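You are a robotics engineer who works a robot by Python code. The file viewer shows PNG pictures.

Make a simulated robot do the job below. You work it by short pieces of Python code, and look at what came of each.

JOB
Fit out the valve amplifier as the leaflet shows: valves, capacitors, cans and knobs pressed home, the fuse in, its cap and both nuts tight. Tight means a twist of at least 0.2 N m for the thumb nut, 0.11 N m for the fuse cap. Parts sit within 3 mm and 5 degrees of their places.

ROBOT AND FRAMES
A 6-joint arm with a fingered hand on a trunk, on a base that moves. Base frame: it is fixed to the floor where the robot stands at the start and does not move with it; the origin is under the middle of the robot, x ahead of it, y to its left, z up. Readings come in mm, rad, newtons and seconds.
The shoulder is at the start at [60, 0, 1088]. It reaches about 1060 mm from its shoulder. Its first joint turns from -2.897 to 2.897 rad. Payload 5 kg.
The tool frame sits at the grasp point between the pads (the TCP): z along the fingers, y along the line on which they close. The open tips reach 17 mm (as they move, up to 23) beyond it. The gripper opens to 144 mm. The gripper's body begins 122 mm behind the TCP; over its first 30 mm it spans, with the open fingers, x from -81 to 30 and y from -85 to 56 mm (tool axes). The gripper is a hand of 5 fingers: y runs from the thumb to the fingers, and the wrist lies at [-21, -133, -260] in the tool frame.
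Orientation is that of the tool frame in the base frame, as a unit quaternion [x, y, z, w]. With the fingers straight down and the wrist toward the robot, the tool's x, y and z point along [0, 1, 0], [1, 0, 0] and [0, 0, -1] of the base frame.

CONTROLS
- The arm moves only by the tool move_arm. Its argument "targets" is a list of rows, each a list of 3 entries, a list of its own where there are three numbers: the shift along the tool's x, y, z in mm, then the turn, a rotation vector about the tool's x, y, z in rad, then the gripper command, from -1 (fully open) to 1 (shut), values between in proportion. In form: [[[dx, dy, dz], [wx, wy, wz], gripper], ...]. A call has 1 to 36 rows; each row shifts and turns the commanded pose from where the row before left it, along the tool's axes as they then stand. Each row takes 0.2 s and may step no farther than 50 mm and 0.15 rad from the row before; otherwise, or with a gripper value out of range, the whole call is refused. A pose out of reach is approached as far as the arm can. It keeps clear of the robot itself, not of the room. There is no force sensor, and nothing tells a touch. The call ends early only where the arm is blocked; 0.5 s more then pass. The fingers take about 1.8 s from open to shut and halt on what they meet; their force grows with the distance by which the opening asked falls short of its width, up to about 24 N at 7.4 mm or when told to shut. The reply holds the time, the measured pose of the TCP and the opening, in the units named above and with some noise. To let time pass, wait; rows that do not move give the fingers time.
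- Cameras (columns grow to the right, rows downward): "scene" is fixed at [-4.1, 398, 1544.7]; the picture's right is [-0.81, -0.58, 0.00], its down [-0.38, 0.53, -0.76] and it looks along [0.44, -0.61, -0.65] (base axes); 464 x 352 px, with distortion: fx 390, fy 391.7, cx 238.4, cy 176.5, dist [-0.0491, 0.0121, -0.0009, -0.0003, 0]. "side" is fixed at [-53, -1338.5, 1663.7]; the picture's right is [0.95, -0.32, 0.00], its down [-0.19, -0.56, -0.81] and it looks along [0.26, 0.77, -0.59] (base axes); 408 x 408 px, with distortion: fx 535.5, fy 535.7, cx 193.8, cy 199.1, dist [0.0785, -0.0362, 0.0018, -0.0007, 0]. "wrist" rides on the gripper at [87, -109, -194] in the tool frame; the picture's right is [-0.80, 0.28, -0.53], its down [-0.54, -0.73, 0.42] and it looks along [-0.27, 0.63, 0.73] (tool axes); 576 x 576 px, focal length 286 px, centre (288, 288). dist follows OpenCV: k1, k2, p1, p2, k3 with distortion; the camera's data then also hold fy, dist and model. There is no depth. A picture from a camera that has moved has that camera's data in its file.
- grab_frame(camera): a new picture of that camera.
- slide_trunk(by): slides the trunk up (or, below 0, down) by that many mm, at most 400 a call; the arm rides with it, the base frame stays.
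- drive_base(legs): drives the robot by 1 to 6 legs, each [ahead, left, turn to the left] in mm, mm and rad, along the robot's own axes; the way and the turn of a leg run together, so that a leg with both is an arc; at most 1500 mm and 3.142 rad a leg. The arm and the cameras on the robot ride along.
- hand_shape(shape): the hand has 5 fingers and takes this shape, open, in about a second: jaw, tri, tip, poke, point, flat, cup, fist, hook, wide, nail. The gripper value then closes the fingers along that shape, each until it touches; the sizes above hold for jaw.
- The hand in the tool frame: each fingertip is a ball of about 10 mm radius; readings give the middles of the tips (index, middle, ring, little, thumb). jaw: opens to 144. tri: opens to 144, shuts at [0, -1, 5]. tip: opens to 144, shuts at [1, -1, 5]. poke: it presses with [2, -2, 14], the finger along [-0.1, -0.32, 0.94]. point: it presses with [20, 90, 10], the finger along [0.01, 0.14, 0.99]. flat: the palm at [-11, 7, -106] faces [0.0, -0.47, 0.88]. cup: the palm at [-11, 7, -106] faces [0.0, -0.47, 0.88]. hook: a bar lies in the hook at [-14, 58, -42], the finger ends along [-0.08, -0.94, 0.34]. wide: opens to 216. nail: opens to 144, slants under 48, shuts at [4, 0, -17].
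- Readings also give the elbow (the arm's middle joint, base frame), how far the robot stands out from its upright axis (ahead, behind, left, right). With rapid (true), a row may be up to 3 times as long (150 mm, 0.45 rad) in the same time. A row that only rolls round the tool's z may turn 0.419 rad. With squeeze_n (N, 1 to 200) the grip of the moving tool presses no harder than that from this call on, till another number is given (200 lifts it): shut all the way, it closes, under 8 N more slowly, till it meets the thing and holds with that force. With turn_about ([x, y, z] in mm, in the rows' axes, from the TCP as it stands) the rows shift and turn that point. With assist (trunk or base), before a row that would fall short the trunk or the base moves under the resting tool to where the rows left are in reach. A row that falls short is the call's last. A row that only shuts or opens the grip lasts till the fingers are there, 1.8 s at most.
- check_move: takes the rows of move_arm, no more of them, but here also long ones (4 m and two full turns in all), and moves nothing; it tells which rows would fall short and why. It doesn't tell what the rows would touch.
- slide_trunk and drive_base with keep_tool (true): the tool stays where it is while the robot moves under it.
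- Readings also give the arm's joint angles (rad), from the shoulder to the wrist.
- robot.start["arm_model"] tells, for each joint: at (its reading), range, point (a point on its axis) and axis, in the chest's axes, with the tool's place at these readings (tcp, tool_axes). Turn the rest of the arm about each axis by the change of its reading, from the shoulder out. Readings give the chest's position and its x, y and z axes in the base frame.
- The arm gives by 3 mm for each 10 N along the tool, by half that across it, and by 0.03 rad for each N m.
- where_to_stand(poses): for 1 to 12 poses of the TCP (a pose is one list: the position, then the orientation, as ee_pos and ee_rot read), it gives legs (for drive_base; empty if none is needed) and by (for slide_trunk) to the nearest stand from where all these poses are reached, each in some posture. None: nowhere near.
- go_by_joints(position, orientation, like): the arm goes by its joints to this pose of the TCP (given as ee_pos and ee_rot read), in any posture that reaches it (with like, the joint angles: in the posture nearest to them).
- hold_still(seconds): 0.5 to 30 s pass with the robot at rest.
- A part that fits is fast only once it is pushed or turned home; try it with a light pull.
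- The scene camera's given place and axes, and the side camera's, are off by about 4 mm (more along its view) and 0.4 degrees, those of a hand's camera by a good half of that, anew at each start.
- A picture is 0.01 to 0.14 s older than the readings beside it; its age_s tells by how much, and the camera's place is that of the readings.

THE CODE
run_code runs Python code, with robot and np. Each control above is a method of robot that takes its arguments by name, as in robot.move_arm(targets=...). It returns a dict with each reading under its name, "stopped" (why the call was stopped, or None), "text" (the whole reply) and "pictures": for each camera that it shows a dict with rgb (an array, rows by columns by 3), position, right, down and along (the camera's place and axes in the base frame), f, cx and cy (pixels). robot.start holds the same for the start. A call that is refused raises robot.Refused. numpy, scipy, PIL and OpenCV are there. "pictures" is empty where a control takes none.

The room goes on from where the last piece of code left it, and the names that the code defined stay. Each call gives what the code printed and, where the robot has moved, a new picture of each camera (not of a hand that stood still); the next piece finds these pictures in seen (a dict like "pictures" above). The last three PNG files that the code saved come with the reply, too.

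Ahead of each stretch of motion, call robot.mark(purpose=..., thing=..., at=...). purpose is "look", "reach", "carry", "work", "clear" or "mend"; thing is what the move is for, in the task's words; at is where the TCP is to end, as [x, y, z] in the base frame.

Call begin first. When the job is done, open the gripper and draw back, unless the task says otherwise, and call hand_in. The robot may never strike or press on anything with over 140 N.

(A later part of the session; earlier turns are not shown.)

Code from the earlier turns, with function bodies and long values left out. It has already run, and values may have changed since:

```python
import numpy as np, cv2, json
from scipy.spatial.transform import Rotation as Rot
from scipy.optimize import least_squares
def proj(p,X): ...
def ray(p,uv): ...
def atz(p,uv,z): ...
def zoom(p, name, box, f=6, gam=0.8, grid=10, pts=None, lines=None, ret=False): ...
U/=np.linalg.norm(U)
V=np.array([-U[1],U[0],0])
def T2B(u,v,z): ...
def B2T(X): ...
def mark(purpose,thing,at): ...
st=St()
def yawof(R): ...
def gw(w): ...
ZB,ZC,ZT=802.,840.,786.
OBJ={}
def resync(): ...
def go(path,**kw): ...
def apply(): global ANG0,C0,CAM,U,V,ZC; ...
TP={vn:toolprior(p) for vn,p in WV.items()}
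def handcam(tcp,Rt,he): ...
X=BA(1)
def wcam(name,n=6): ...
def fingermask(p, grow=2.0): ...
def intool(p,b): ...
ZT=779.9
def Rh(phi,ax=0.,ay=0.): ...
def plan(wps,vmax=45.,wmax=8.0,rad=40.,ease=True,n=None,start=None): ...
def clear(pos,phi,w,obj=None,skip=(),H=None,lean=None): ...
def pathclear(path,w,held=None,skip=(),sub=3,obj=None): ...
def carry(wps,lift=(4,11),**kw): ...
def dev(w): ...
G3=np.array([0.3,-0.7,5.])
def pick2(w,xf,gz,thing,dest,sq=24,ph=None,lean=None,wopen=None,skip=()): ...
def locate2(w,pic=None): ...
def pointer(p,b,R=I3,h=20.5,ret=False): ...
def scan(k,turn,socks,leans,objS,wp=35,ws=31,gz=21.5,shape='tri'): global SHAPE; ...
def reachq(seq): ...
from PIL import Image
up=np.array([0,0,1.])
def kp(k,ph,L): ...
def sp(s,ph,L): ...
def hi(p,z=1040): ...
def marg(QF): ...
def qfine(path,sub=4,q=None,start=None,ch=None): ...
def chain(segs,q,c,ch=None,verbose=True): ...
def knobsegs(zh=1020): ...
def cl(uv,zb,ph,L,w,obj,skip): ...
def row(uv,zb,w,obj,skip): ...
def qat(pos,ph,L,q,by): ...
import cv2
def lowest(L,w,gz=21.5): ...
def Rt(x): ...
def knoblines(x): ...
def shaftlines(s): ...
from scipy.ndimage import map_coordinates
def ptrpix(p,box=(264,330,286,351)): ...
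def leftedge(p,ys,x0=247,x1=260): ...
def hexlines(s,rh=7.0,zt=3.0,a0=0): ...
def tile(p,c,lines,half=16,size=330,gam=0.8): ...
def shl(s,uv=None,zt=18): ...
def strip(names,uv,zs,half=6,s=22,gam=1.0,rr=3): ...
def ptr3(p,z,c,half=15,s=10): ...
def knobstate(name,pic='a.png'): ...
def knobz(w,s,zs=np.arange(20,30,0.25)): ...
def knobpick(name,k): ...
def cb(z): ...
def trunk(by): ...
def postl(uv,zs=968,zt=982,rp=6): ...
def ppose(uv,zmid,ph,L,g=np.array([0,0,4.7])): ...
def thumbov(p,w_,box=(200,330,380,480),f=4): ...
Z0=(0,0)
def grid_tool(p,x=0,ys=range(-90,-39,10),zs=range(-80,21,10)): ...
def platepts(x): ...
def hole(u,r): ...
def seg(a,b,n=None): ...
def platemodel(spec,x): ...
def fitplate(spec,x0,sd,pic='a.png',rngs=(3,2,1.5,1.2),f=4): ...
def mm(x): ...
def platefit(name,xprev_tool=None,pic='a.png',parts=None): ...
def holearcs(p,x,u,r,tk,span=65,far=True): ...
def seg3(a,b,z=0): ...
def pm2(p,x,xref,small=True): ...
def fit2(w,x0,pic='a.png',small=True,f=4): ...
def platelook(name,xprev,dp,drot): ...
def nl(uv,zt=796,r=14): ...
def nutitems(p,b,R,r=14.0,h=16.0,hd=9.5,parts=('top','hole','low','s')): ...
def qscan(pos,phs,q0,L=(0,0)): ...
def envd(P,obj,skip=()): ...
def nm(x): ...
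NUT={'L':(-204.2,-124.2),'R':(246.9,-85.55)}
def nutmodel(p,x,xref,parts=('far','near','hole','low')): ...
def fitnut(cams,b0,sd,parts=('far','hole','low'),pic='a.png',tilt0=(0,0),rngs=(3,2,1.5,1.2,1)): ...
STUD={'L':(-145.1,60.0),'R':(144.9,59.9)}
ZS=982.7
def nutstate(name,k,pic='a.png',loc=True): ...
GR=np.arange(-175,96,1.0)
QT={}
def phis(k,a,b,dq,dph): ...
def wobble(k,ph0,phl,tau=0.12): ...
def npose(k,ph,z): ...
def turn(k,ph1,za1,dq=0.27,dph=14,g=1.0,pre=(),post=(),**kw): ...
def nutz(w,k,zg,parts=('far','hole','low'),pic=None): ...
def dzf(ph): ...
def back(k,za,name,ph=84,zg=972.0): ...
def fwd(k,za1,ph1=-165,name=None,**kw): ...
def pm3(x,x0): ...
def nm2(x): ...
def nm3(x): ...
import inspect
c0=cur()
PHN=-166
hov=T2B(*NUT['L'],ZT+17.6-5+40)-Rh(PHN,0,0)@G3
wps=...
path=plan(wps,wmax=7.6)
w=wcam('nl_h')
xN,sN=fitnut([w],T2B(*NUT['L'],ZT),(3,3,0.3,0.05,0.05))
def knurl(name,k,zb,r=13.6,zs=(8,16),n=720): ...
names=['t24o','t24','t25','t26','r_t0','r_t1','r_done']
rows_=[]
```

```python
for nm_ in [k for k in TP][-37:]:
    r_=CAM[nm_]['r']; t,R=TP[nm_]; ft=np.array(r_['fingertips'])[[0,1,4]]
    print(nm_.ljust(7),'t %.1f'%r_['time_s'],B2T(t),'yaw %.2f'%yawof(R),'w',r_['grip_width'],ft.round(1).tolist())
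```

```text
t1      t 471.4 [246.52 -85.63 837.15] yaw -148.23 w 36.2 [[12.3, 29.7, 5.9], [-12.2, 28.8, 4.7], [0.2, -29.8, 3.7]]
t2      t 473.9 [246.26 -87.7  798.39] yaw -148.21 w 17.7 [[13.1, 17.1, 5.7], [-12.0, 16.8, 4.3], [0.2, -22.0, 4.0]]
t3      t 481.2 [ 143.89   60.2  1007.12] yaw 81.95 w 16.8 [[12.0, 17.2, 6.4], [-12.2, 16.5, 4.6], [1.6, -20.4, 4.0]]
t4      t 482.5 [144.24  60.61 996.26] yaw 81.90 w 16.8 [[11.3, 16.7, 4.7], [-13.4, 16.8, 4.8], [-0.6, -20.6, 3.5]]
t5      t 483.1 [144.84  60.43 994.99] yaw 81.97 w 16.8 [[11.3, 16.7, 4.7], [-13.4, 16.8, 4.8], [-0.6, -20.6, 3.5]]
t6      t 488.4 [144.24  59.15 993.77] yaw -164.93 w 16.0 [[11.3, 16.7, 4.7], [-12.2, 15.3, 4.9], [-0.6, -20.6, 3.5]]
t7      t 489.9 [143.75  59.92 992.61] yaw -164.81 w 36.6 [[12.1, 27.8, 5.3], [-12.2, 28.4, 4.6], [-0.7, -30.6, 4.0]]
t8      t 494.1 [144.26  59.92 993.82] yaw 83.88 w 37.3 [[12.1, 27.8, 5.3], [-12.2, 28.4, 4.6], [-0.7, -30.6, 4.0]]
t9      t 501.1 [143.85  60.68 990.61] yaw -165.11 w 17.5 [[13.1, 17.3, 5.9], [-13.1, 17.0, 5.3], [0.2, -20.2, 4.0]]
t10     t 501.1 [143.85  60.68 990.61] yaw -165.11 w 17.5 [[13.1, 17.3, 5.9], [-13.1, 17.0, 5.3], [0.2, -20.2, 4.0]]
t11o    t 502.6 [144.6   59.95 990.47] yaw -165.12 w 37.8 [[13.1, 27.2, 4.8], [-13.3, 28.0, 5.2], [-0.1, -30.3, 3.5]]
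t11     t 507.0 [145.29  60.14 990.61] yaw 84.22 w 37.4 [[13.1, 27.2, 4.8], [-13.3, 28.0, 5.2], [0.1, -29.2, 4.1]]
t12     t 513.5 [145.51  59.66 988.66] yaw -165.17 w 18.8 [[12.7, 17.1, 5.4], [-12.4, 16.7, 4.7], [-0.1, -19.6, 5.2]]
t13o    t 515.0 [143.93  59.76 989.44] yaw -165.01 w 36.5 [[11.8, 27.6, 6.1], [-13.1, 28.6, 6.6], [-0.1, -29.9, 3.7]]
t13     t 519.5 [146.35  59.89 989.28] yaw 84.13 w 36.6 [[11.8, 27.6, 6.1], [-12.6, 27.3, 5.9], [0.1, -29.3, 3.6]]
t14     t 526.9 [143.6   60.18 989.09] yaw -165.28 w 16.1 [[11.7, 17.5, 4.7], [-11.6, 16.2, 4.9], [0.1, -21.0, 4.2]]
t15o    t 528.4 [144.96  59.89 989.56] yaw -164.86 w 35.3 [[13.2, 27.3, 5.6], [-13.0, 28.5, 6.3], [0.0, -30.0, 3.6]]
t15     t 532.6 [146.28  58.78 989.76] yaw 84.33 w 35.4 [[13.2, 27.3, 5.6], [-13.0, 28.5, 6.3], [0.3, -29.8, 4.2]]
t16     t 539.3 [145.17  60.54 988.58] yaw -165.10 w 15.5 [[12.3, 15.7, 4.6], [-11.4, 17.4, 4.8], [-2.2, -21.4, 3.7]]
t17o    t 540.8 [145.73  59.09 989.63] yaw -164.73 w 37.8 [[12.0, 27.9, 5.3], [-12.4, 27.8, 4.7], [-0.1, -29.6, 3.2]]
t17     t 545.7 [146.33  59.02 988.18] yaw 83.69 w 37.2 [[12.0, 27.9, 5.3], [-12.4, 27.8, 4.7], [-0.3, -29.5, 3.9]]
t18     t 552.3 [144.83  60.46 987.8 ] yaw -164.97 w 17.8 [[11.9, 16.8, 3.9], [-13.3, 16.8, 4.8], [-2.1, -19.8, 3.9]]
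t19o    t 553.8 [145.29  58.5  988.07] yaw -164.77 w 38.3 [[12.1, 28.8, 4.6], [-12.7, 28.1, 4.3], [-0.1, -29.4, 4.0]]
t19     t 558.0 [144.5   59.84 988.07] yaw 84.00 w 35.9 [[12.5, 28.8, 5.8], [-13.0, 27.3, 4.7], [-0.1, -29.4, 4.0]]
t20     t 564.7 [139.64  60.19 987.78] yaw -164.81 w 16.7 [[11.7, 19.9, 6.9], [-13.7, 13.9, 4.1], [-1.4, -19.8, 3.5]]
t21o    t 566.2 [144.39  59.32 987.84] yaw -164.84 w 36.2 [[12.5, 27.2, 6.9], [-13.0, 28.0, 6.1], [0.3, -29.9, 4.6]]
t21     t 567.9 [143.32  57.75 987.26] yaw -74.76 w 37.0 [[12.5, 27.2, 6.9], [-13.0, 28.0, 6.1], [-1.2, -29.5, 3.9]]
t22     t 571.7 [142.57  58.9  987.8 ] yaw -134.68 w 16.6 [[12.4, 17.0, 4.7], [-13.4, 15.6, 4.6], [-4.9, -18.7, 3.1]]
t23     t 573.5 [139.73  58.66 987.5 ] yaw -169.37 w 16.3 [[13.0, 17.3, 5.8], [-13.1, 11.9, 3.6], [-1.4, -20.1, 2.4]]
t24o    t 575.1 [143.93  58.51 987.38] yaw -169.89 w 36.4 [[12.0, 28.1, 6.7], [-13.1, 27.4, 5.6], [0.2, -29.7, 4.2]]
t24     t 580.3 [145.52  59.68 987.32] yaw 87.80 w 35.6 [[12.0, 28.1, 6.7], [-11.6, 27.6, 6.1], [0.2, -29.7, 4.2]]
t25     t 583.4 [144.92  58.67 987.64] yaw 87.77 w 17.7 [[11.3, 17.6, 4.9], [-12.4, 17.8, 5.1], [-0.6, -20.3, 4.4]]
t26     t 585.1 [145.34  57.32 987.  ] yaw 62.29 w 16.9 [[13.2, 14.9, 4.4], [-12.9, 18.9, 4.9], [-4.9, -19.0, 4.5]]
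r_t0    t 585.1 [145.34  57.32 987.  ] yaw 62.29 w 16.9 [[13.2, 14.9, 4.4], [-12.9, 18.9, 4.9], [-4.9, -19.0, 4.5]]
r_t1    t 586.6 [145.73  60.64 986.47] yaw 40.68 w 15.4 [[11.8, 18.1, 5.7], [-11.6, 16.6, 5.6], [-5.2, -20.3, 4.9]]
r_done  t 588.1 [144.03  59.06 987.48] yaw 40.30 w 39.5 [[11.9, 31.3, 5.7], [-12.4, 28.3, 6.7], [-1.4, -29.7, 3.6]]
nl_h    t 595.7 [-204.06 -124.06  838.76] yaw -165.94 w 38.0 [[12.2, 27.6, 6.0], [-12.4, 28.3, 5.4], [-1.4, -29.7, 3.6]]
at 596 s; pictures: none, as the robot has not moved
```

```python
def depthpts(w,uv):
    "rough 3D points for pixels: chassis top, table, or the floor"
    out=[];kind=[]
    for q in uv:
        Pc=B2T(atz(w,q,ZC)); Pt=B2T(atz(w,q,ZT)); d=ray(w,q)
        if d[2]<-0.05 and -188<Pc[0]<188 and -77<Pc[1]<163: out.append(atz(w,q,ZC+15)); kind.append(0)
        elif d[2]<-0.05 and -650<Pt[0]<400 and -190<Pt[1]<262: out.append(atz(w,q,ZT+10)); kind.append(1)
        else:
            s=min((w['position'][2]-300)/max(-d[2],1e-3),2500); out.append(np.array(w['position'])+s*d/np.linalg.norm(d)); kind.append(2)
    return np.array(out),np.array(kind)
def springback(a,b,pic=None):
    A,B_=CAM[a],CAM[b]
    ga=cv2.cvtColor(np.asarray(A['rgb']).astype(np.uint8),cv2.COLOR_RGB2GRAY); gb=cv2.cvtColor(np.asarray(B_['rgb']).astype(np.uint8),cv2.COLOR_RGB2GRAY)
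    m=np.full((576,576),255,np.uint8); cv2.fillPoly(m,[np.array([(245,320),(350,190),(420,190),(576,250),(576,560),(420,410),(330,435),(245,410)])],0)
    p0=cv2.goodFeaturesToTrack(ga,900,0.005,6,mask=m)
    p1,s_,e_=cv2.calcOpticalFlowPyrLK(ga,gb,p0,None,winSize=(13,13),maxLevel=2,criteria=(3,50,0.001))
    p0=p0[s_[:,0]==1,0]; p1=p1[s_[:,0]==1,0]
    t0,R0=A['tool']; C=np.array(A['position']); D=np.array([ray(A,q) for q in p0]); D/=np.linalg.norm(D,axis=1)[:,None]
    P,kind=depthpts(A,p0); iz0=1/np.linalg.norm(P-C,axis=1)
    def pr(e,iz):
        t=t0+e[:3]; R=Rot.from_rotvec(np.radians(e[3:6])).as_matrix()@R0; pos,Rc=handcam(t,R,X['he'])
        q=dict(A); q.update(position=pos,right=Rc[0],down=Rc[1],along=Rc[2]); return proj(q,C+D/iz[:,None])
    base=pr(np.zeros(6),iz0)
    def res(e):
        f=pr(e,iz0)-base; g=(pr(e,iz0*1.35)-base)-f; r_=p1-p0-f
        gn=np.linalg.norm(g,axis=1)[:,None]+1e-9; u_=g/gn; al=(r_*u_).sum(1); cr=r_[:,0]*u_[:,1]-r_[:,1]*u_[:,0]
        return np.r_[al/np.hypot(0.12,gn[:,0]),cr/0.12]
    e0=np.r_[B_['tool'][0]-t0,0,0,0]
    o=least_squares(res,e0,loss='cauchy',x_scale=[1,1,1,.1,.1,.1]); cov=np.linalg.inv(o.jac.T@o.jac)
    e=o.x; print(a,b,len(p0),np.bincount(kind),'shift uvz',np.array([e[:3]@U,e[:3]@V,e[2]]).round(2),'rot',e[3:].round(3),'sd',np.sqrt(np.diag(cov)).round(3),'med',np.median(np.abs(o.fun)).round(2))
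    return e
for a,b in (('r_t1','r_done'),('t23','t24o'),('t20','t21o'),('t18','t19o'),('t16','t17o'),('t14','t15o'),('t12','t13o'),('t10','t11o'),('t24','t25')):
    try: springback(a,b)
    except Exception as ex: print(a,b,ex)
```

```text
r_t1 r_done index 2 is out of bounds for axis 0 with size 1
t23 t24o index 2 is out of bounds for axis 0 with size 1
t20 t21o index 2 is out of bounds for axis 0 with size 1
t18 t19o index 2 is out of bounds for axis 0 with size 1
t16 t17o index 2 is out of bounds for axis 0 with size 1
t14 t15o index 2 is out of bounds for axis 0 with size 1
t12 t13o index 2 is out of bounds for axis 0 with size 1
t10 t11o index 2 is out of bounds for axis 0 with size 1
t24 t25 index 2 is out of bounds for axis 0 with size 1
at 596 s; pictures: none, as the robot has not moved
```

```python
_ray=lambda w,q:np.ravel(ray(w,q))
def depthpts(w,uv):
    out=[];kind=[]; C=np.array(w['position'])
    for q in uv:
        d=_ray(w,q); d=d/np.linalg.norm(d); az=lambda z:C+d*(z-C[2])/min(d[2],-1e-3)
        Pc=B2T(az(ZC)); Pt=B2T(az(ZT))
        if d[2]<-0.05 and -188<Pc[0]<188 and -77<Pc[1]<163: out.append(az(ZC+15)); kind.append(0)
        elif d[2]<-0.05 and -650<Pt[0]<400 and -190<Pt[1]<262: out.append(az(ZT+10)); kind.append(1)
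        else: out.append(C+d*min((C[2]-300)/max(-d[2],1e-3),2500)); kind.append(2)
    return np.array(out),np.array(kind)
src_=inspect.getsource(springback).replace('D=np.array([ray(A,q) for q in p0])','D=np.array([_ray(A,q) for q in p0])')
exec(src_)
for a,b in (('r_t1','r_done'),('t23','t24o'),('t20','t21o'),('t18','t19o'),('t16','t17o'),('t14','t15o'),('t12','t13o'),('t10','t11o'),('t24','t25')):
    springback(a,b)
```

```text
r_t1 r_done 781 [187 128 466] shift uvz [-4.21 -3.08  0.47] rot [-0.06 -0.02 -0.46] sd [0.07 0.26 0.03 0.01 0.   0.01] med 0.95
t23 t24o 662 [128 135 399] shift uvz [ 8.02 -1.57 -0.46] rot [ 0.01 -0.06 -0.45] sd [0.31 0.42 0.08 0.01 0.01 0.01] med 1.28
t20 t21o 664 [144 120 400] shift uvz [ 8.63 -2.42  0.02] rot [ 0.05  0.05 -0.12] sd [0.33 0.42 0.05 0.01 0.   0.01] med 1.27
t18 t19o 593 [116 107 370] shift uvz [ 0.59 -2.62 -0.08] rot [0.3  0.01 0.07] sd [0.11 0.02 0.03 0.   0.   0.  ] med 1.61
t16 t17o 697 [142 129 426] shift uvz [ 4.41 -1.34  0.46] rot [ 0.45 -0.19  0.22] sd [0.21 0.3  0.06 0.01 0.   0.01] med 1.34
t14 t15o 584 [124 110 350] shift uvz [ 3.88 -0.74  0.44] rot [ 0.4  -0.23  0.47] sd [0.15 0.26 0.04 0.01 0.01 0.01] med 1.36
t12 t13o 610 [118 118 374] shift uvz [-11.77  -0.75  -1.33] rot [0.31 0.   0.27] sd [0.18 0.49 0.12 0.01 0.   0.01] med 1.89
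t10 t11o 607 [124 113 370] shift uvz [-0.69 -2.11  0.31] rot [ 0.35 -0.1   0.14] sd [0.11 0.03 0.01 0.   0.   0.  ] med 2.2
t24 t25 877 [107 108 662] shift uvz [ 0.36 -0.84 -0.2 ] rot [-0.08  0.06 -0.01] sd [0.05 0.01 0.   0.   0.   0.  ] med 0.98
at 596 s; pictures: none, as the robot has not moved
```

```python
w=CAM['nl_h']; destL=T2B(*STUD['L'],993.5)
mark('reach','thumb nut',T2B(*NUT['L'],ZT+17.6))
off,offup=pick2(w,xN,17.4,'thumb nut',destL,ph=PHN,lean=Z0,wopen=36,skip=('nutL','table'))
print(off,offup)
w=wcam('nl_g'); dev(w); fingermask(w)
xg,sg=fitnut([w],xN[:3],(2,2,0.3,0.5,0.5),parts=('near','hole','low'),pic=None); print(B2T(xg[:3]),xg[3:],intool(w,xg[:3]))
L_=[proj(w,L) for p,L in nutmodel(w,xg,xg)]
Image.fromarray(np.hstack([zoom(w,None,(240,310,320,390),f=11,gam=0.6,grid=0,lines=l,ret=True) for l in (None,L_)])).save('a.png')
```

```text
way down (13.2, 'guard', 3)
t 598.5 stopped None T [-204.82 -126.19  798.3 ] phi -166.0 err [ 0.26 -0.31  1.9 ] [-0.09 -0.08  0.01] w 15.3 
  tips [[12.8, 17.3, 5.9], [-12.6, 15.2, 4.7], [-0.4, -19.6, 3.8]] q [0.01, 0.689, 0.0, 1.819, -0.374, 1.513, 2.77]
[ 0.3 -0.7 17.4] [ 0.3 -0.7 17.4]
dev u,v,z [-1.24  1.34  1.94] rot [-0.14 -0.1   0.05]
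[-204.95 -126.51  779.92] [-0.2  -0.13] [ 0.9   1.63 18.41]
at 598 s; pictures: scene, wrist, side, a.png
```

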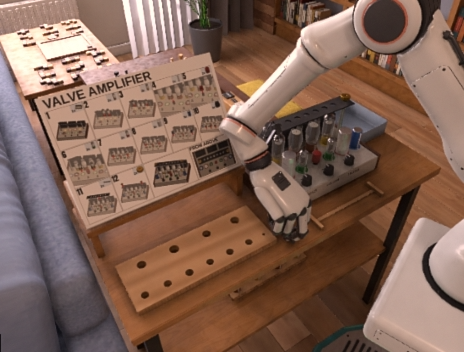

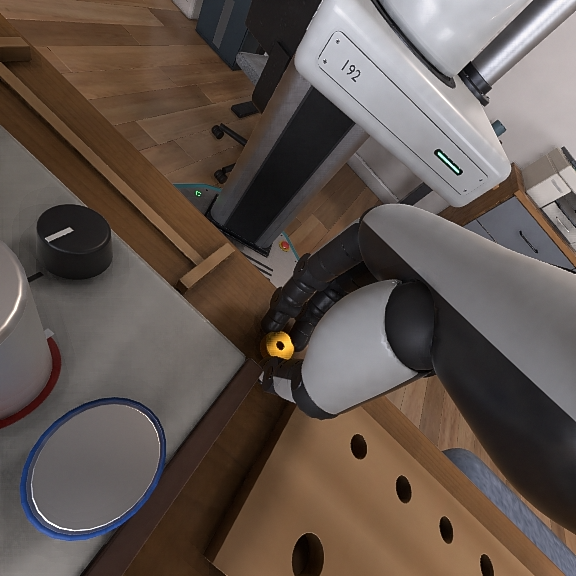

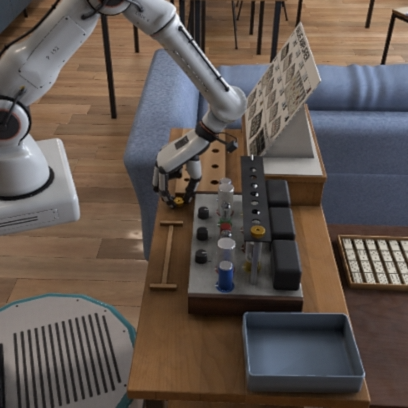

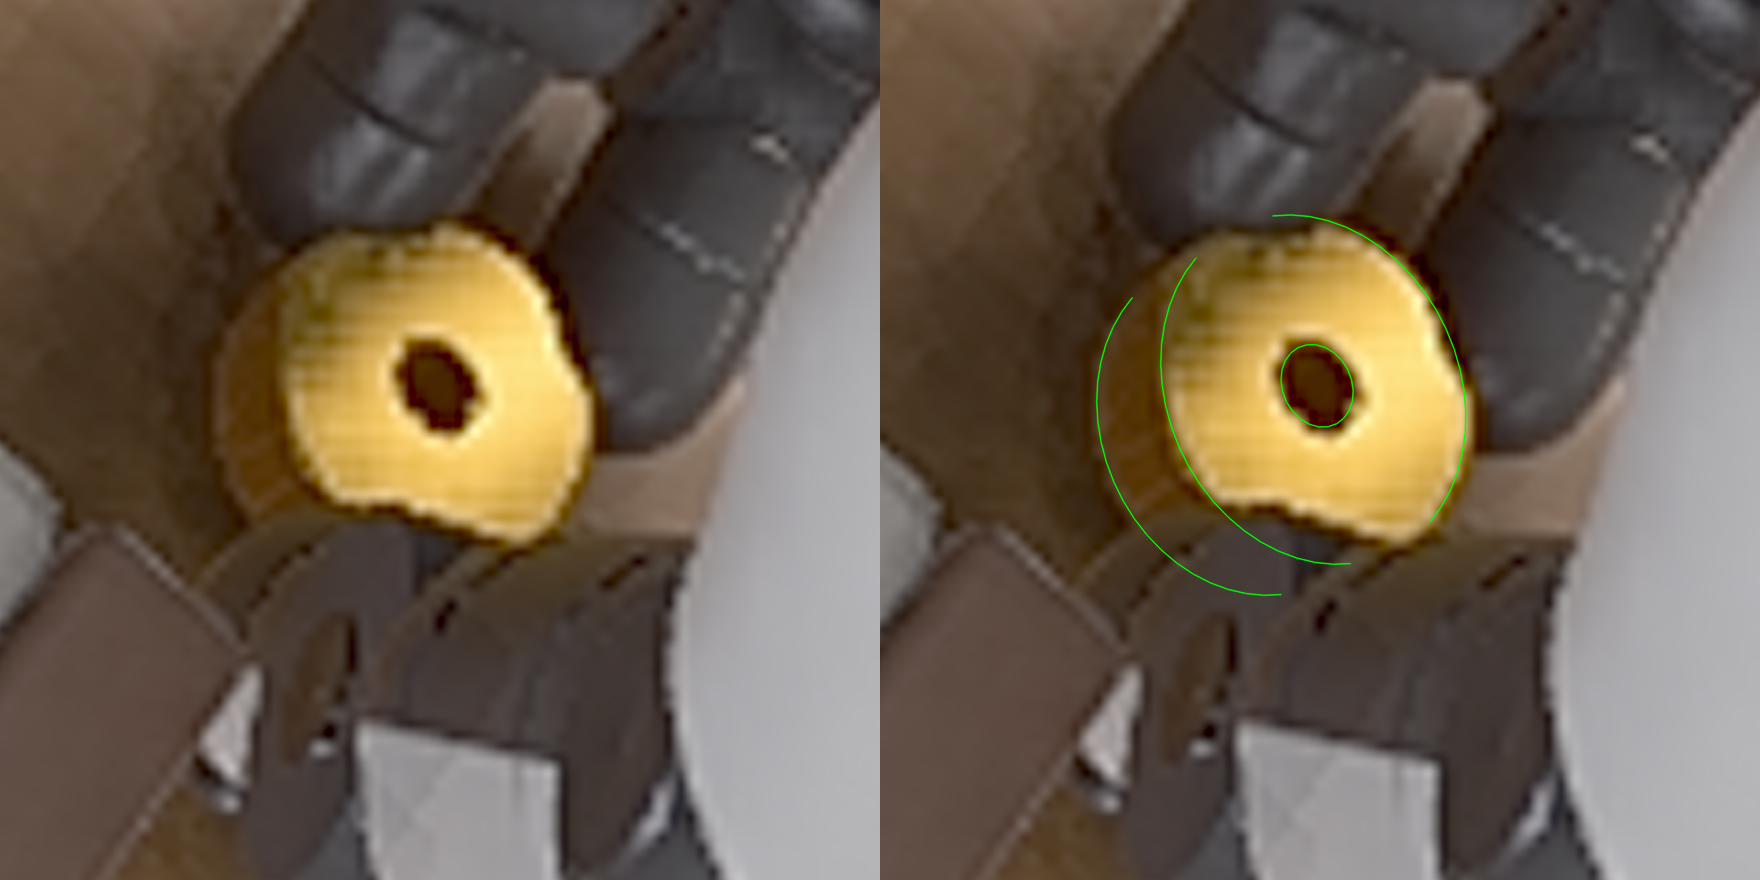

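```python
OBJ.pop('nutL',None)
print(GR[0],GR[-1],len(GR))
for ph in range(-180,121,15):
    i=int(np.argmin(np.abs(GR-ph))); q=QT['L'][i]
    print(ph,GR[i],q.round(2),marg(q[None]),clear(npose('L',ph,987),ph,36,skip=('guard','post-1'),lean=Z0))
```

```text
-175.0 95.0 271
-180 -175.0 [ 0.22  0.85  0.    0.99 -0.97  2.53  2.2 ] (0.33, np.int64(5)) (47.4, 'yellowL')
-165 -165.0 [ 0.18  0.83  0.    1.02 -1.04  2.51  2.07] (0.35, np.int64(5)) (43.1, 'yellowL')
-150 -150.0 [ 0.13  0.79  0.    1.09 -1.09  2.4   1.94] (0.46, np.int64(5)) (39.3, 'yellowL')
-135 -135.0 [ 0.09  0.73  0.    1.2  -1.11  2.24  1.85] (0.62, np.int64(5)) (36.4, 'yellowL')
-120 -120.0 [ 0.05  0.65  0.    1.32 -1.11  2.05  1.79] (0.81, np.int64(5)) (21.0, 'leaflet')
-105 -105.0 [ 0.02  0.56  0.    1.46 -1.1   1.85  1.72] (1.01, np.int64(5)) (30.0, 'leaflet')
-90 -90.0 [ 0.    0.47  0.    1.6  -1.1   1.64  1.66] (0.97, np.int64(3)) (36.4, 'yellowL')
-75 -75.0 [-0.    0.38  0.    1.73 -1.1   1.42  1.59] (0.83, np.int64(3)) (35.2, 'yellowL')
-60 -60.0 [ 0.01  0.3   0.    1.86 -1.1   1.2   1.51] (0.71, np.int64(3)) (34.6, 'yellowL')
-45 -45.0 [ 0.04  0.22  0.    1.96 -1.08  0.96  1.39] (0.6, np.int64(3)) (35.5, 'yellowL')
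-30 -30.0 [ 0.09  0.16  0.    2.04 -1.01  0.72  1.22] (0.52, np.int64(3)) (37.9, 'yellowL')
-15 -15.0 [ 0.17  0.12  0.    2.09 -0.83  0.5   0.91] (0.47, np.int64(3)) (41.7, 'yellowL')
0 0.0 [ 0.25  0.11  0.    2.11 -0.33  0.34  0.25] (0.46, np.int64(3)) (45.7, 'yellowL')
15 15.0 [ 0.33  0.12  0.    2.09  0.34  0.38 -0.69] (0.48, np.int64(3)) (40.9, 'leaflet')
30 30.0 [ 0.4   0.17  0.    2.03  0.6   0.56 -1.28] (0.54, np.int64(3)) (36.5, 'leaflet')
45 45.0 [ 0.44  0.24  0.    1.94  0.61  0.79 -1.65] (0.62, np.int64(3)) (25.6, 'leaflet')
60 60.0 [ 0.47  0.32  0.    1.83  0.53  1.02 -1.92] (0.74, np.int64(3)) (25.6, 'leaflet')
75 75.0 [ 0.48  0.41  0.    1.7   0.4   1.25 -2.16] (0.84, np.int64(6)) (30.6, 'leaflet')
90 90.0 [ 0.47  0.5   0.    1.57  0.26  1.47 -2.39] (0.62, np.int64(6)) (35.1, 'yellowL')
105 95.0 [ 0.47  0.53  0.    1.52  0.21  1.55 -2.46] (0.54, np.int64(6)) (35.7, 'yellowL')
120 95.0 [ 0.47  0.53  0.    1.52  0.21  1.55 -2.46] (0.54, np.int64(6)) (37.7, 'yellowL')
at 598 s; pictures: none, as the robot has not moved
```

```python
PH0=92; offm=np.array([0.45,0.45,18.5])
hovS=T2B(STUD['L'][0]-0.2,STUD['L'][1]-1.3,ZS+6+18.5)-Rh(PH0)@np.r_[offm[:2],0]
best_=None
for z1,ph1,mid,phm in ((930,-150,(-185,-90,1030),-40),(930,-140,(-190,-110,1030),-20),(940,-130,(-170,-60,1035),20),(920,-155,(-180,-60,1035),0),(900,-160,(-190,-100,1010),-60)):
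    wps=[(hi(st.p,z1),ph1,1,50,Z0),(T2B(*mid),phm,1,60,Z0),(hi(hovS,1030),PH0-15,1,15,Z0),(hovS,PH0,1,None,Z0)]
    path=carry(wps,wmax=8.4)
    Q,QF=qfine(path)
    print(z1,ph1,mid,phm,len(path),pathclear(path[:-3],18,held=('nut',(0.4,0.4,18.5)),skip=('table',)),marg(QF),np.abs(np.diff(Q,axis=0)).max(0),np.abs(np.diff(Q,axis=0)).sum().round(2),Q[:,5].min().round(2),Q[-1].round(2))
```

```text
930 -150 (-185, -90, 1030) -40 35 ((13.9, 'guard', 0), (26.4, 'post-1', 31)) (0.22, np.int64(3)) [0.07 0.09 0.   0.1  0.34 0.14 0.49] 14.6 0.43 [ 0.47  0.49  0.    1.53  0.22  1.54 -2.41]
930 -140 (-190, -110, 1030) -20 35 ((13.9, 'guard', 0), (26.9, 'post-1', 31)) (0.14, np.int64(3)) [0.08 0.09 0.   0.11 0.34 0.14 0.5 ] 14.89 0.44 [ 0.47  0.49  0.    1.53  0.22  1.54 -2.41]
940 -130 (-170, -60, 1035) 20 35 ((13.9, 'guard', 0), (27.4, 'post-1', 31)) (0.15, np.int64(3)) [0.07 0.09 0.   0.12 0.36 0.13 0.49] 14.72 0.41 [ 0.47  0.49  0.    1.53  0.22  1.54 -2.41]
920 -155 (-180, -60, 1035) 0 35 ((13.9, 'guard', 0), (27.1, 'post-1', 31)) (0.2, np.int64(3)) [0.07 0.09 0.   0.11 0.34 0.14 0.5 ] 14.59 0.43 [ 0.47  0.49  0.    1.53  0.22  1.54 -2.41]
900 -160 (-190, -100, 1010) -60 35 ((13.9, 'guard', 0), (25.7, 'post-1', 31)) (0.22, np.int64(3)) [0.07 0.08 0.   0.1  0.36 0.14 0.51] 14.55 0.39 [ 0.47  0.49  0.    1.53  0.22  1.54 -2.41]
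at 598 s; pictures: none, as the robot has not moved
```

```python
wps=[(hi(st.p,930),-150,1,50,Z0),(T2B(-185,-90,1030),-40,1,60,Z0),(hi(hovS,1030),PH0-15,1,15,Z0),(hovS,PH0,1,None,Z0)]
path=carry(wps,wmax=8.4)
mark('carry','thumb nut',destL)
r=go(path)
w,x3=nutstate('l1','L')
```

```text
t 606.1 stopped None T [-143.28   58.64 1006.6 ] phi 92.0 err [-1.06 -1.29 -0.6 ] [0. 0. 0.] w 13.9 
  tips [[12.8, 17.3, 5.9], [-12.1, 15.4, 5.2], [-0.4, -19.6, 3.8]] q [0.471, 0.489, 0.0, 1.536, 0.218, 1.536, -2.407]
locate2 11 [ 0.11 -0.26  0.65 -0.04  0.04 -0.06] [0.28 0.27 0.3 ]
dev u,v,z [1.21 0.49 0.26] rot [-0.06  0.11 -0.1 ]
by hand [-144.06   59.16  988.96] fit [-144.49   58.64  989.02] [-0.15 -1.1 ] in tool [ 0.96  0.9  18.44]
at 606 s; pictures: scene, wrist, side, a.png
```

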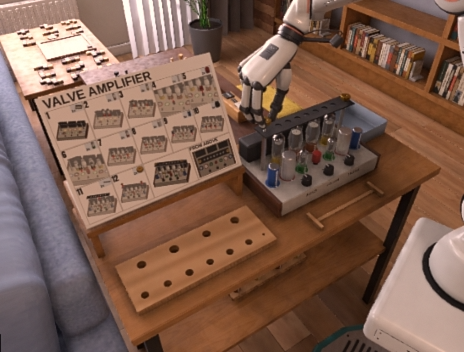

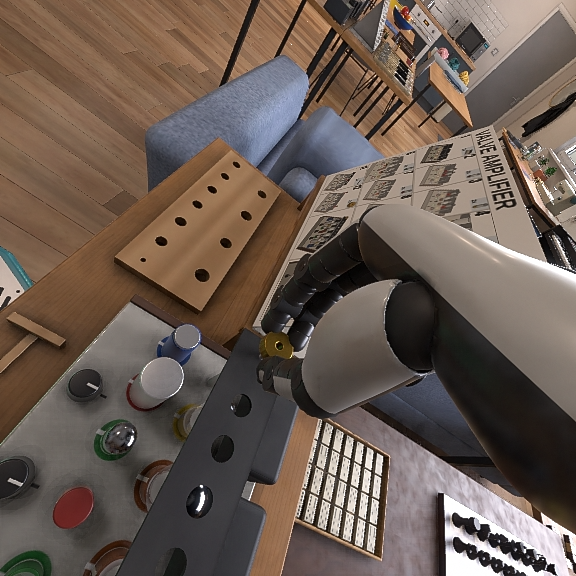

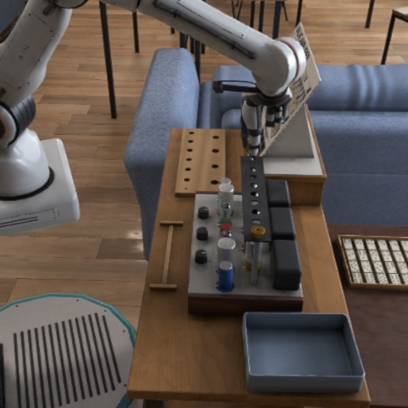

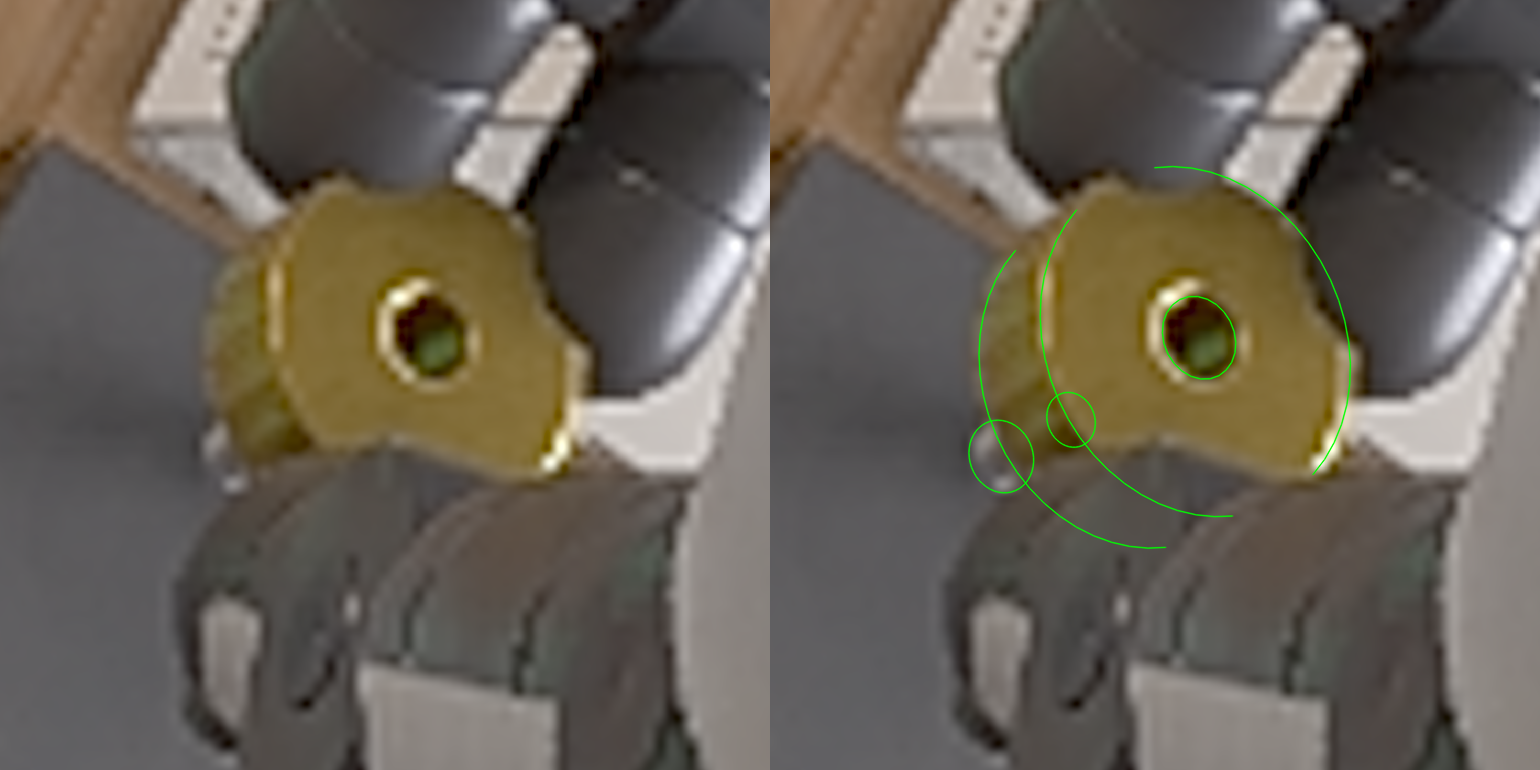

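```python
offm=np.array([0.7,0.65,18.5])
d=(STUD['L'][0]+144.28)*U+(STUD['L'][1]-58.9)*V
p0=st.p.copy(); zt=994.6-0.3
path=[np.r_[hi(p0+d*s_,z_),st.phi,1,0,0] for s_,z_ in ((0.6,1006.0),(1,1004.0),(1,1001.8),(1,999.6),(1,997.4),(1,995.6),(1,zt))]
mark('carry','thumb nut',hi(p0+d,zt))
r=go(path)
w,x3=nutstate('l2','L')
```

```text
t 608.1 stopped None T [-145.01   59.79  993.6 ] phi 92.0 err [-0.69 -0.46 -0.7 ] [ 0.02  0.11 -0.22] w 13.9 
  tips [[12.8, 17.3, 5.9], [-13.4, 15.1, 5.6], [0.2, -21.2, 5.3]] q [0.468, 0.504, 0.0, 1.543, 0.234, 1.51, -2.407]
locate2 11 [-0.29 -0.54  0.67 -0.04  0.06 -0.02] [0.26 0.25 0.3 ]
dev u,v,z [0.35 0.86 0.6 ] rot [-0.06  0.2  -0.25]
by hand [-145.93   60.36  976.4 ] fit [-146.01   60.59  976.44] [-0.5  -2.07] in tool [ 0.47  0.73 18.45]
at 610 s; pictures: scene, wrist, side, a.png
```

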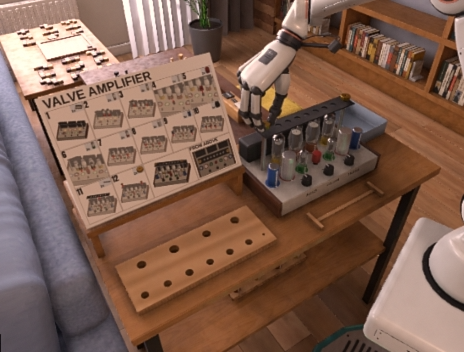

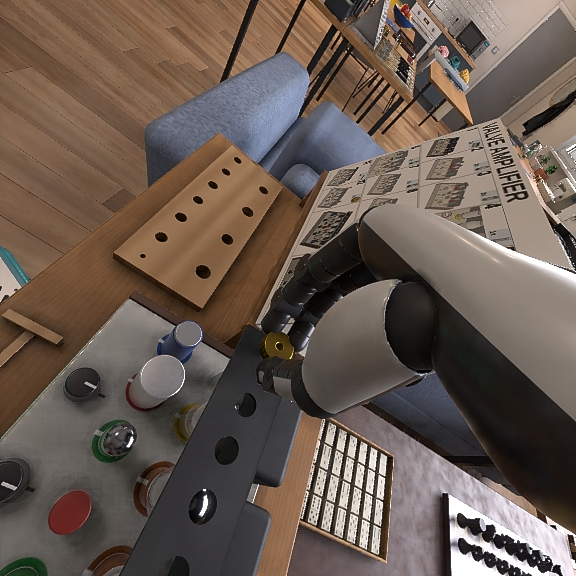

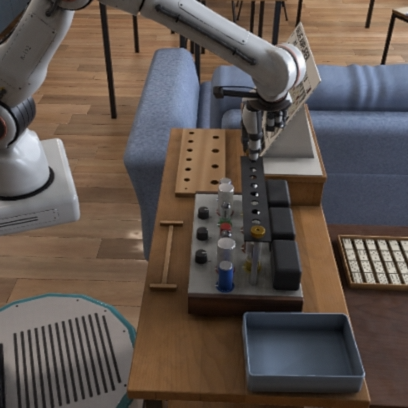

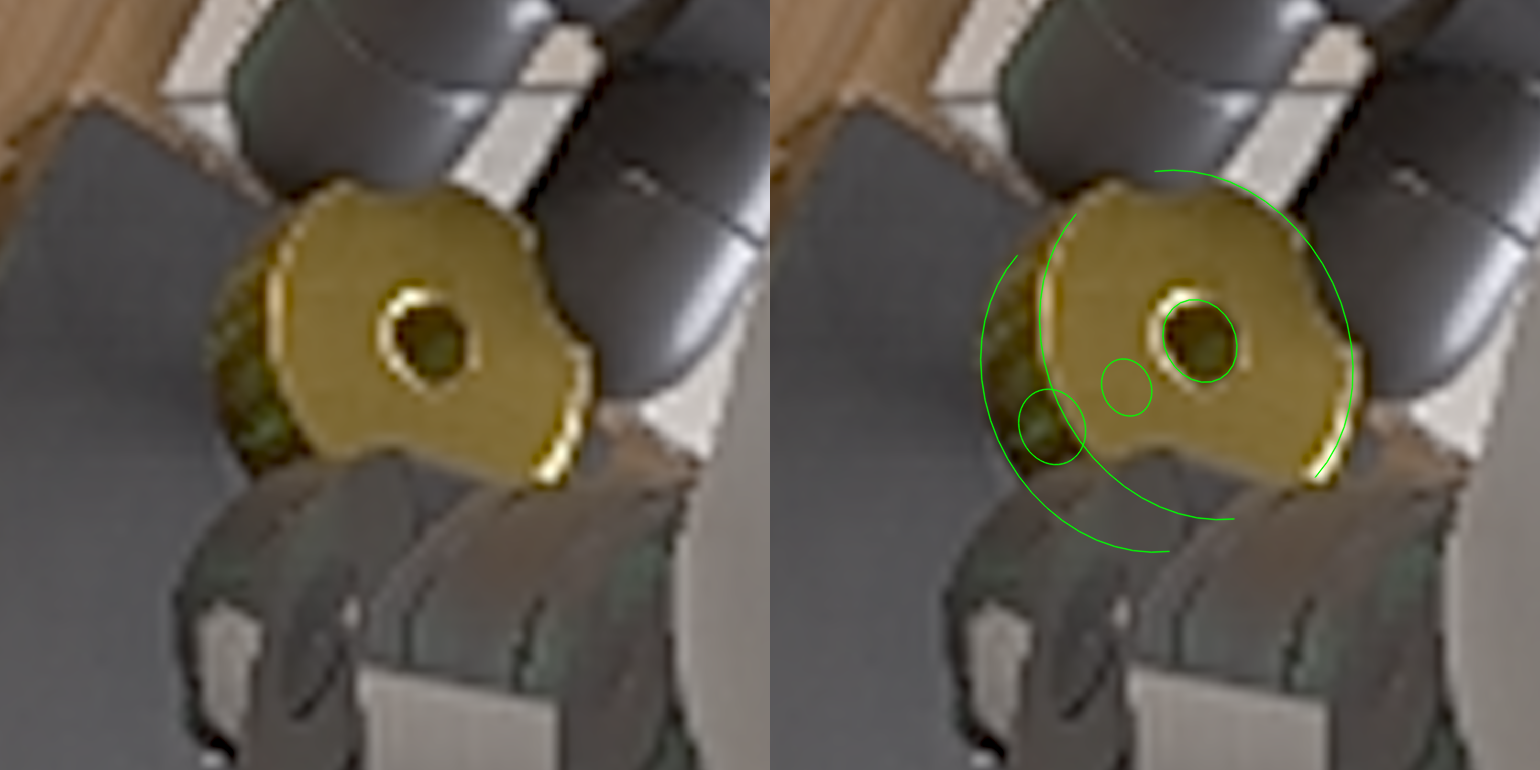

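```python
DEVM=np.array([0.3,1.0])
p0=st.p.copy(); d=0.4*U-0.1*V
path=[np.r_[hi(p0+d*s_,z_),st.phi,1,0,0] for s_,z_ in ((0.5,993.3),(1,992.4))]
mark('carry','thumb nut',hi(p0+d,992.4))
r=go(path)
w,x3=nutstate('l3','L',pic=None); print(B2T(st.p),B2T(npose('L',st.phi,992.4)))
```

```text
t 610.7 stopped None T [-145.28   58.83  992.5 ] phi 92.0 err [-1.25  0.48  0.1 ] [ 0.13  0.09 -0.22] w 12.9 
  tips [[12.3, 16.2, 5.3], [-12.1, 14.6, 6.0], [-1.3, -21.4, 5.4]] q [0.468, 0.506, 0.0, 1.548, 0.237, 1.504, -2.41]
locate2 11 [ 0.27 -1.12  0.07 -0.05  0.03 -0.02] [0.26 0.25 0.3 ]
dev u,v,z [0.17 0.45 0.16] rot [-0.01  0.17 -0.22]
by hand [-145.73   59.84  974.06] fit [-145.26   60.41  974.07] [-0.1  -1.65] in tool [ 0.14  0.17 18.49]
[-145.29   60.17  992.4 ] [-144.86   59.22  992.4 ]
at 613 s; pictures: scene, wrist, side
```

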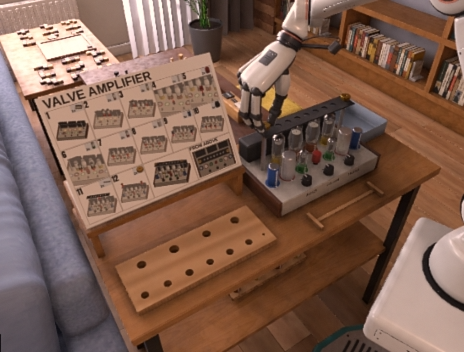

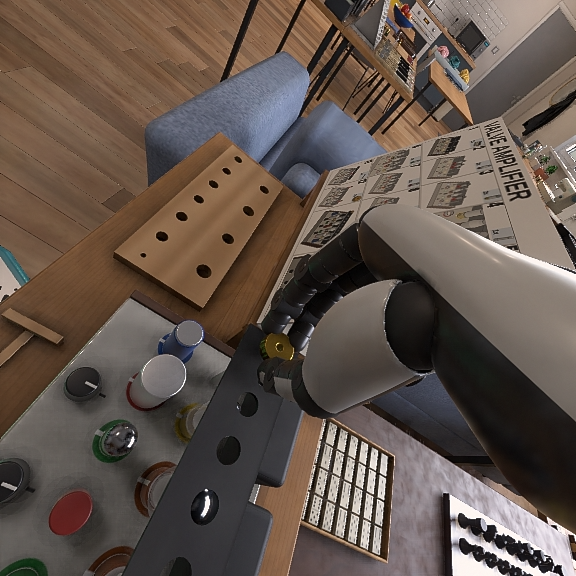

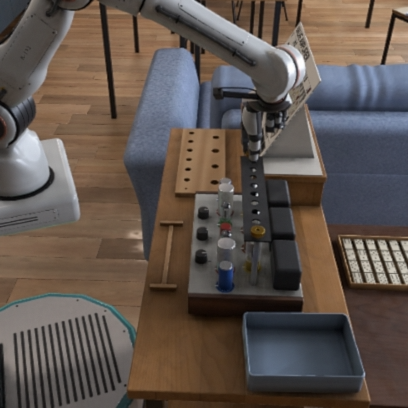

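```python
def turn2(k,ph1,za0,za1,dq=0.27,dph=14,g=1.0,**kw):
    ph0=st.phi; pl=phis(k,ph0,ph1,dq,dph); e0=st.p-npose(k,ph0,za0-dzf(ph0))
    path=[np.r_[npose(k,p,za0+(za1-za0)*(p-ph0)/(ph1-ph0)-dzf(p))+e0*np.array([1,1,0])*max(0,1-(i+1)/4)+e0*np.array([0,0,1])*max(0,1-(i+1)/2),p,g,0,0] for i,p in enumerate(pl)]
    Q,QF=qfine(path); print(len(path),marg(QF),pathclear(path,18,skip=('guard','post-1'))[0])
    return go(path,rapid=True,**kw)
DEVM=np.array([0.2,0.7])
mark('work','thumb nut',npose('L',-168,990.5))
r=turn2('L',-168,991.2,990.5)
w,x3=nutstate('l4','L')
```

```text
25 (0.35, np.int64(5)) (23.0, 'leaflet', 20)
t 619.9 stopped None T [-145.26   59.05  991.1 ] phi -168.0 err [-0.82 -0.06  0.57] [ 0.04  0.48 -0.01] w 13.7 
  tips [[12.3, 16.2, 5.3], [-11.9, 15.5, 5.0], [-1.3, -21.4, 5.4]] q [0.19, 0.843, 0.0, 1.004, -1.037, 2.539, 2.093]
locate2 6 [ 0.66 -0.21 -0.13 -0.02 -0.02  0.07] [0.27 0.25 0.37]
dev u,v,z [-0.63  0.2   0.1 ] rot [0.04 0.38 0.06]
by hand [-145.39   59.39  972.13] fit [-144.55   60.03  972.18] [-1.32  0.82] in tool [ 1.65  0.2  18.45]
at 622 s; pictures: scene, wrist, side, a.png
```

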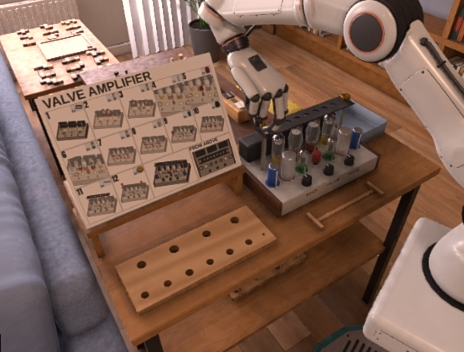

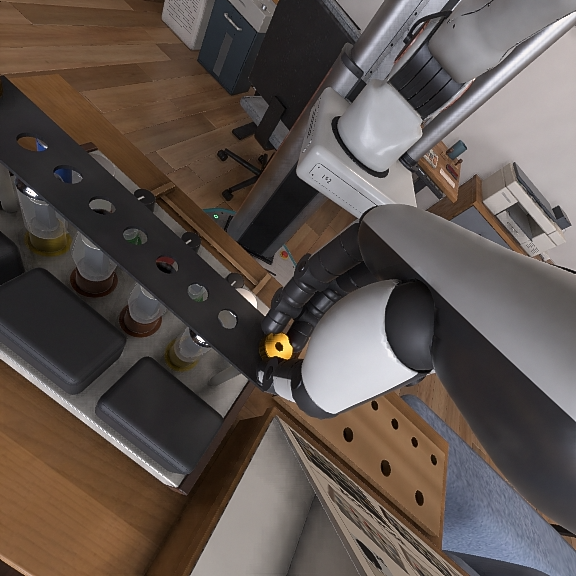

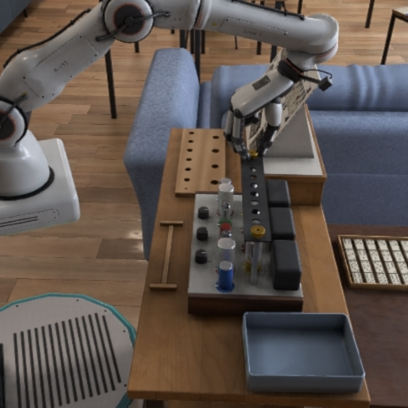

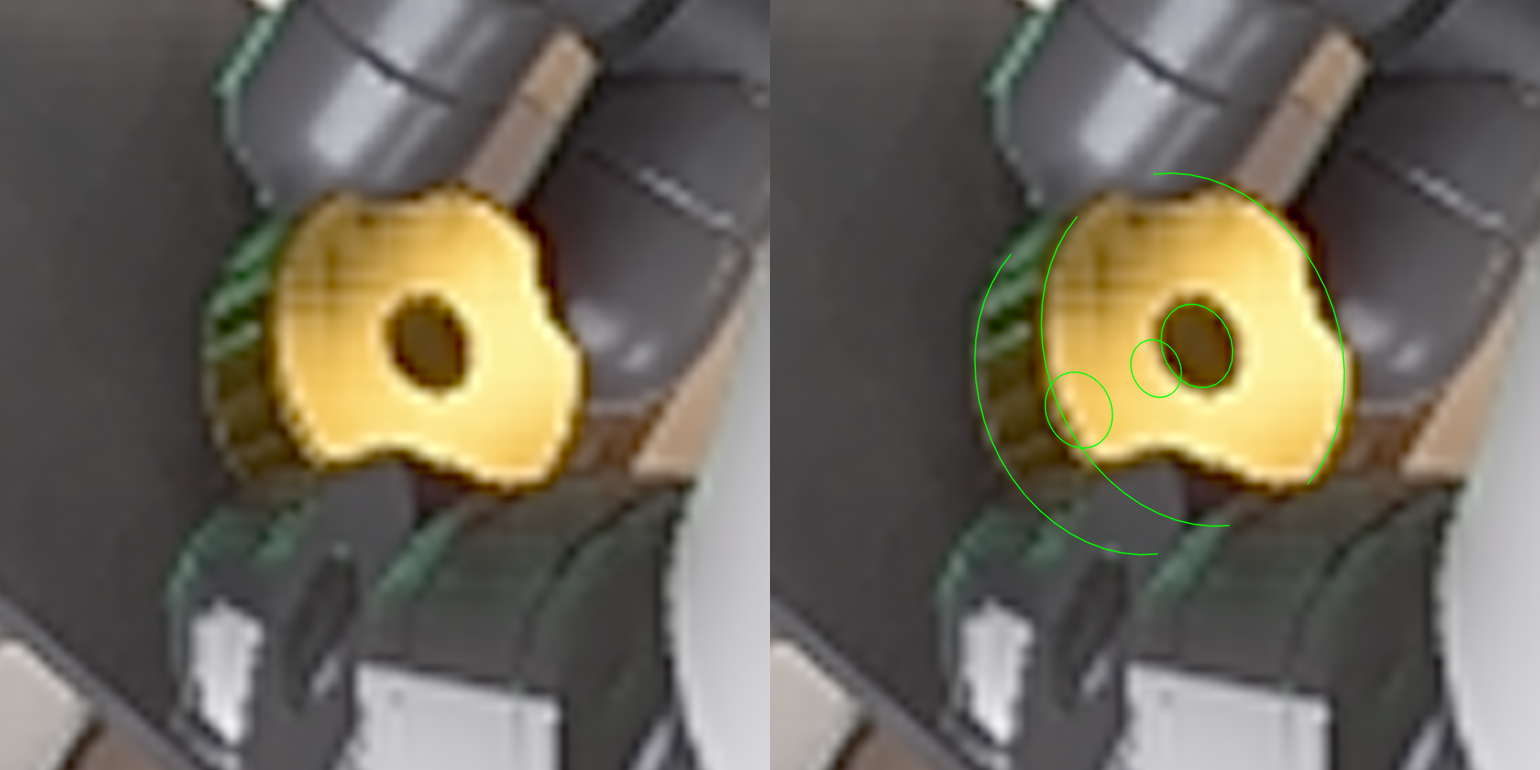

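```python
resync()
mark('clear','thumb nut',st.p)
w,zn=back('L',990.4,'l5',ph=92,zg=972.2)
x_,s_=fitnut([CAM['l5o'],CAM['l5']],T2B(*STUD['L'],972.2),(2,2,3,0.5,0.5),parts=('far','hole','low')); print(B2T(x_[:3]),x_[3:],s_)
```

```text
cmd [-144.98   59.65  990.63] -168.0024139771566 1.1273760215235598
locate2 6 [-0.09 -0.63  0.27 -0.05  0.01  0.07] [0.27 0.25 0.37]
dev u,v,z [ 0.33  1.25 -0.37] rot [-0.1   0.25  0.06]
locate2 11 [-0.08 -0.52  0.83 -0.06  0.06  0.06] [0.26 0.25 0.3 ]
dev u,v,z [1.02 0.92 0.16] rot [ 0.2  0.2 -0. ]
free nut z: 972.45 973.26  cross -0.25 0.19
[-144.86   60.3   973.22] [-0.03  0.1 ] [0.13 0.15 0.14 0.47 0.47]
at 635 s; pictures: scene, wrist, side, a.png
```

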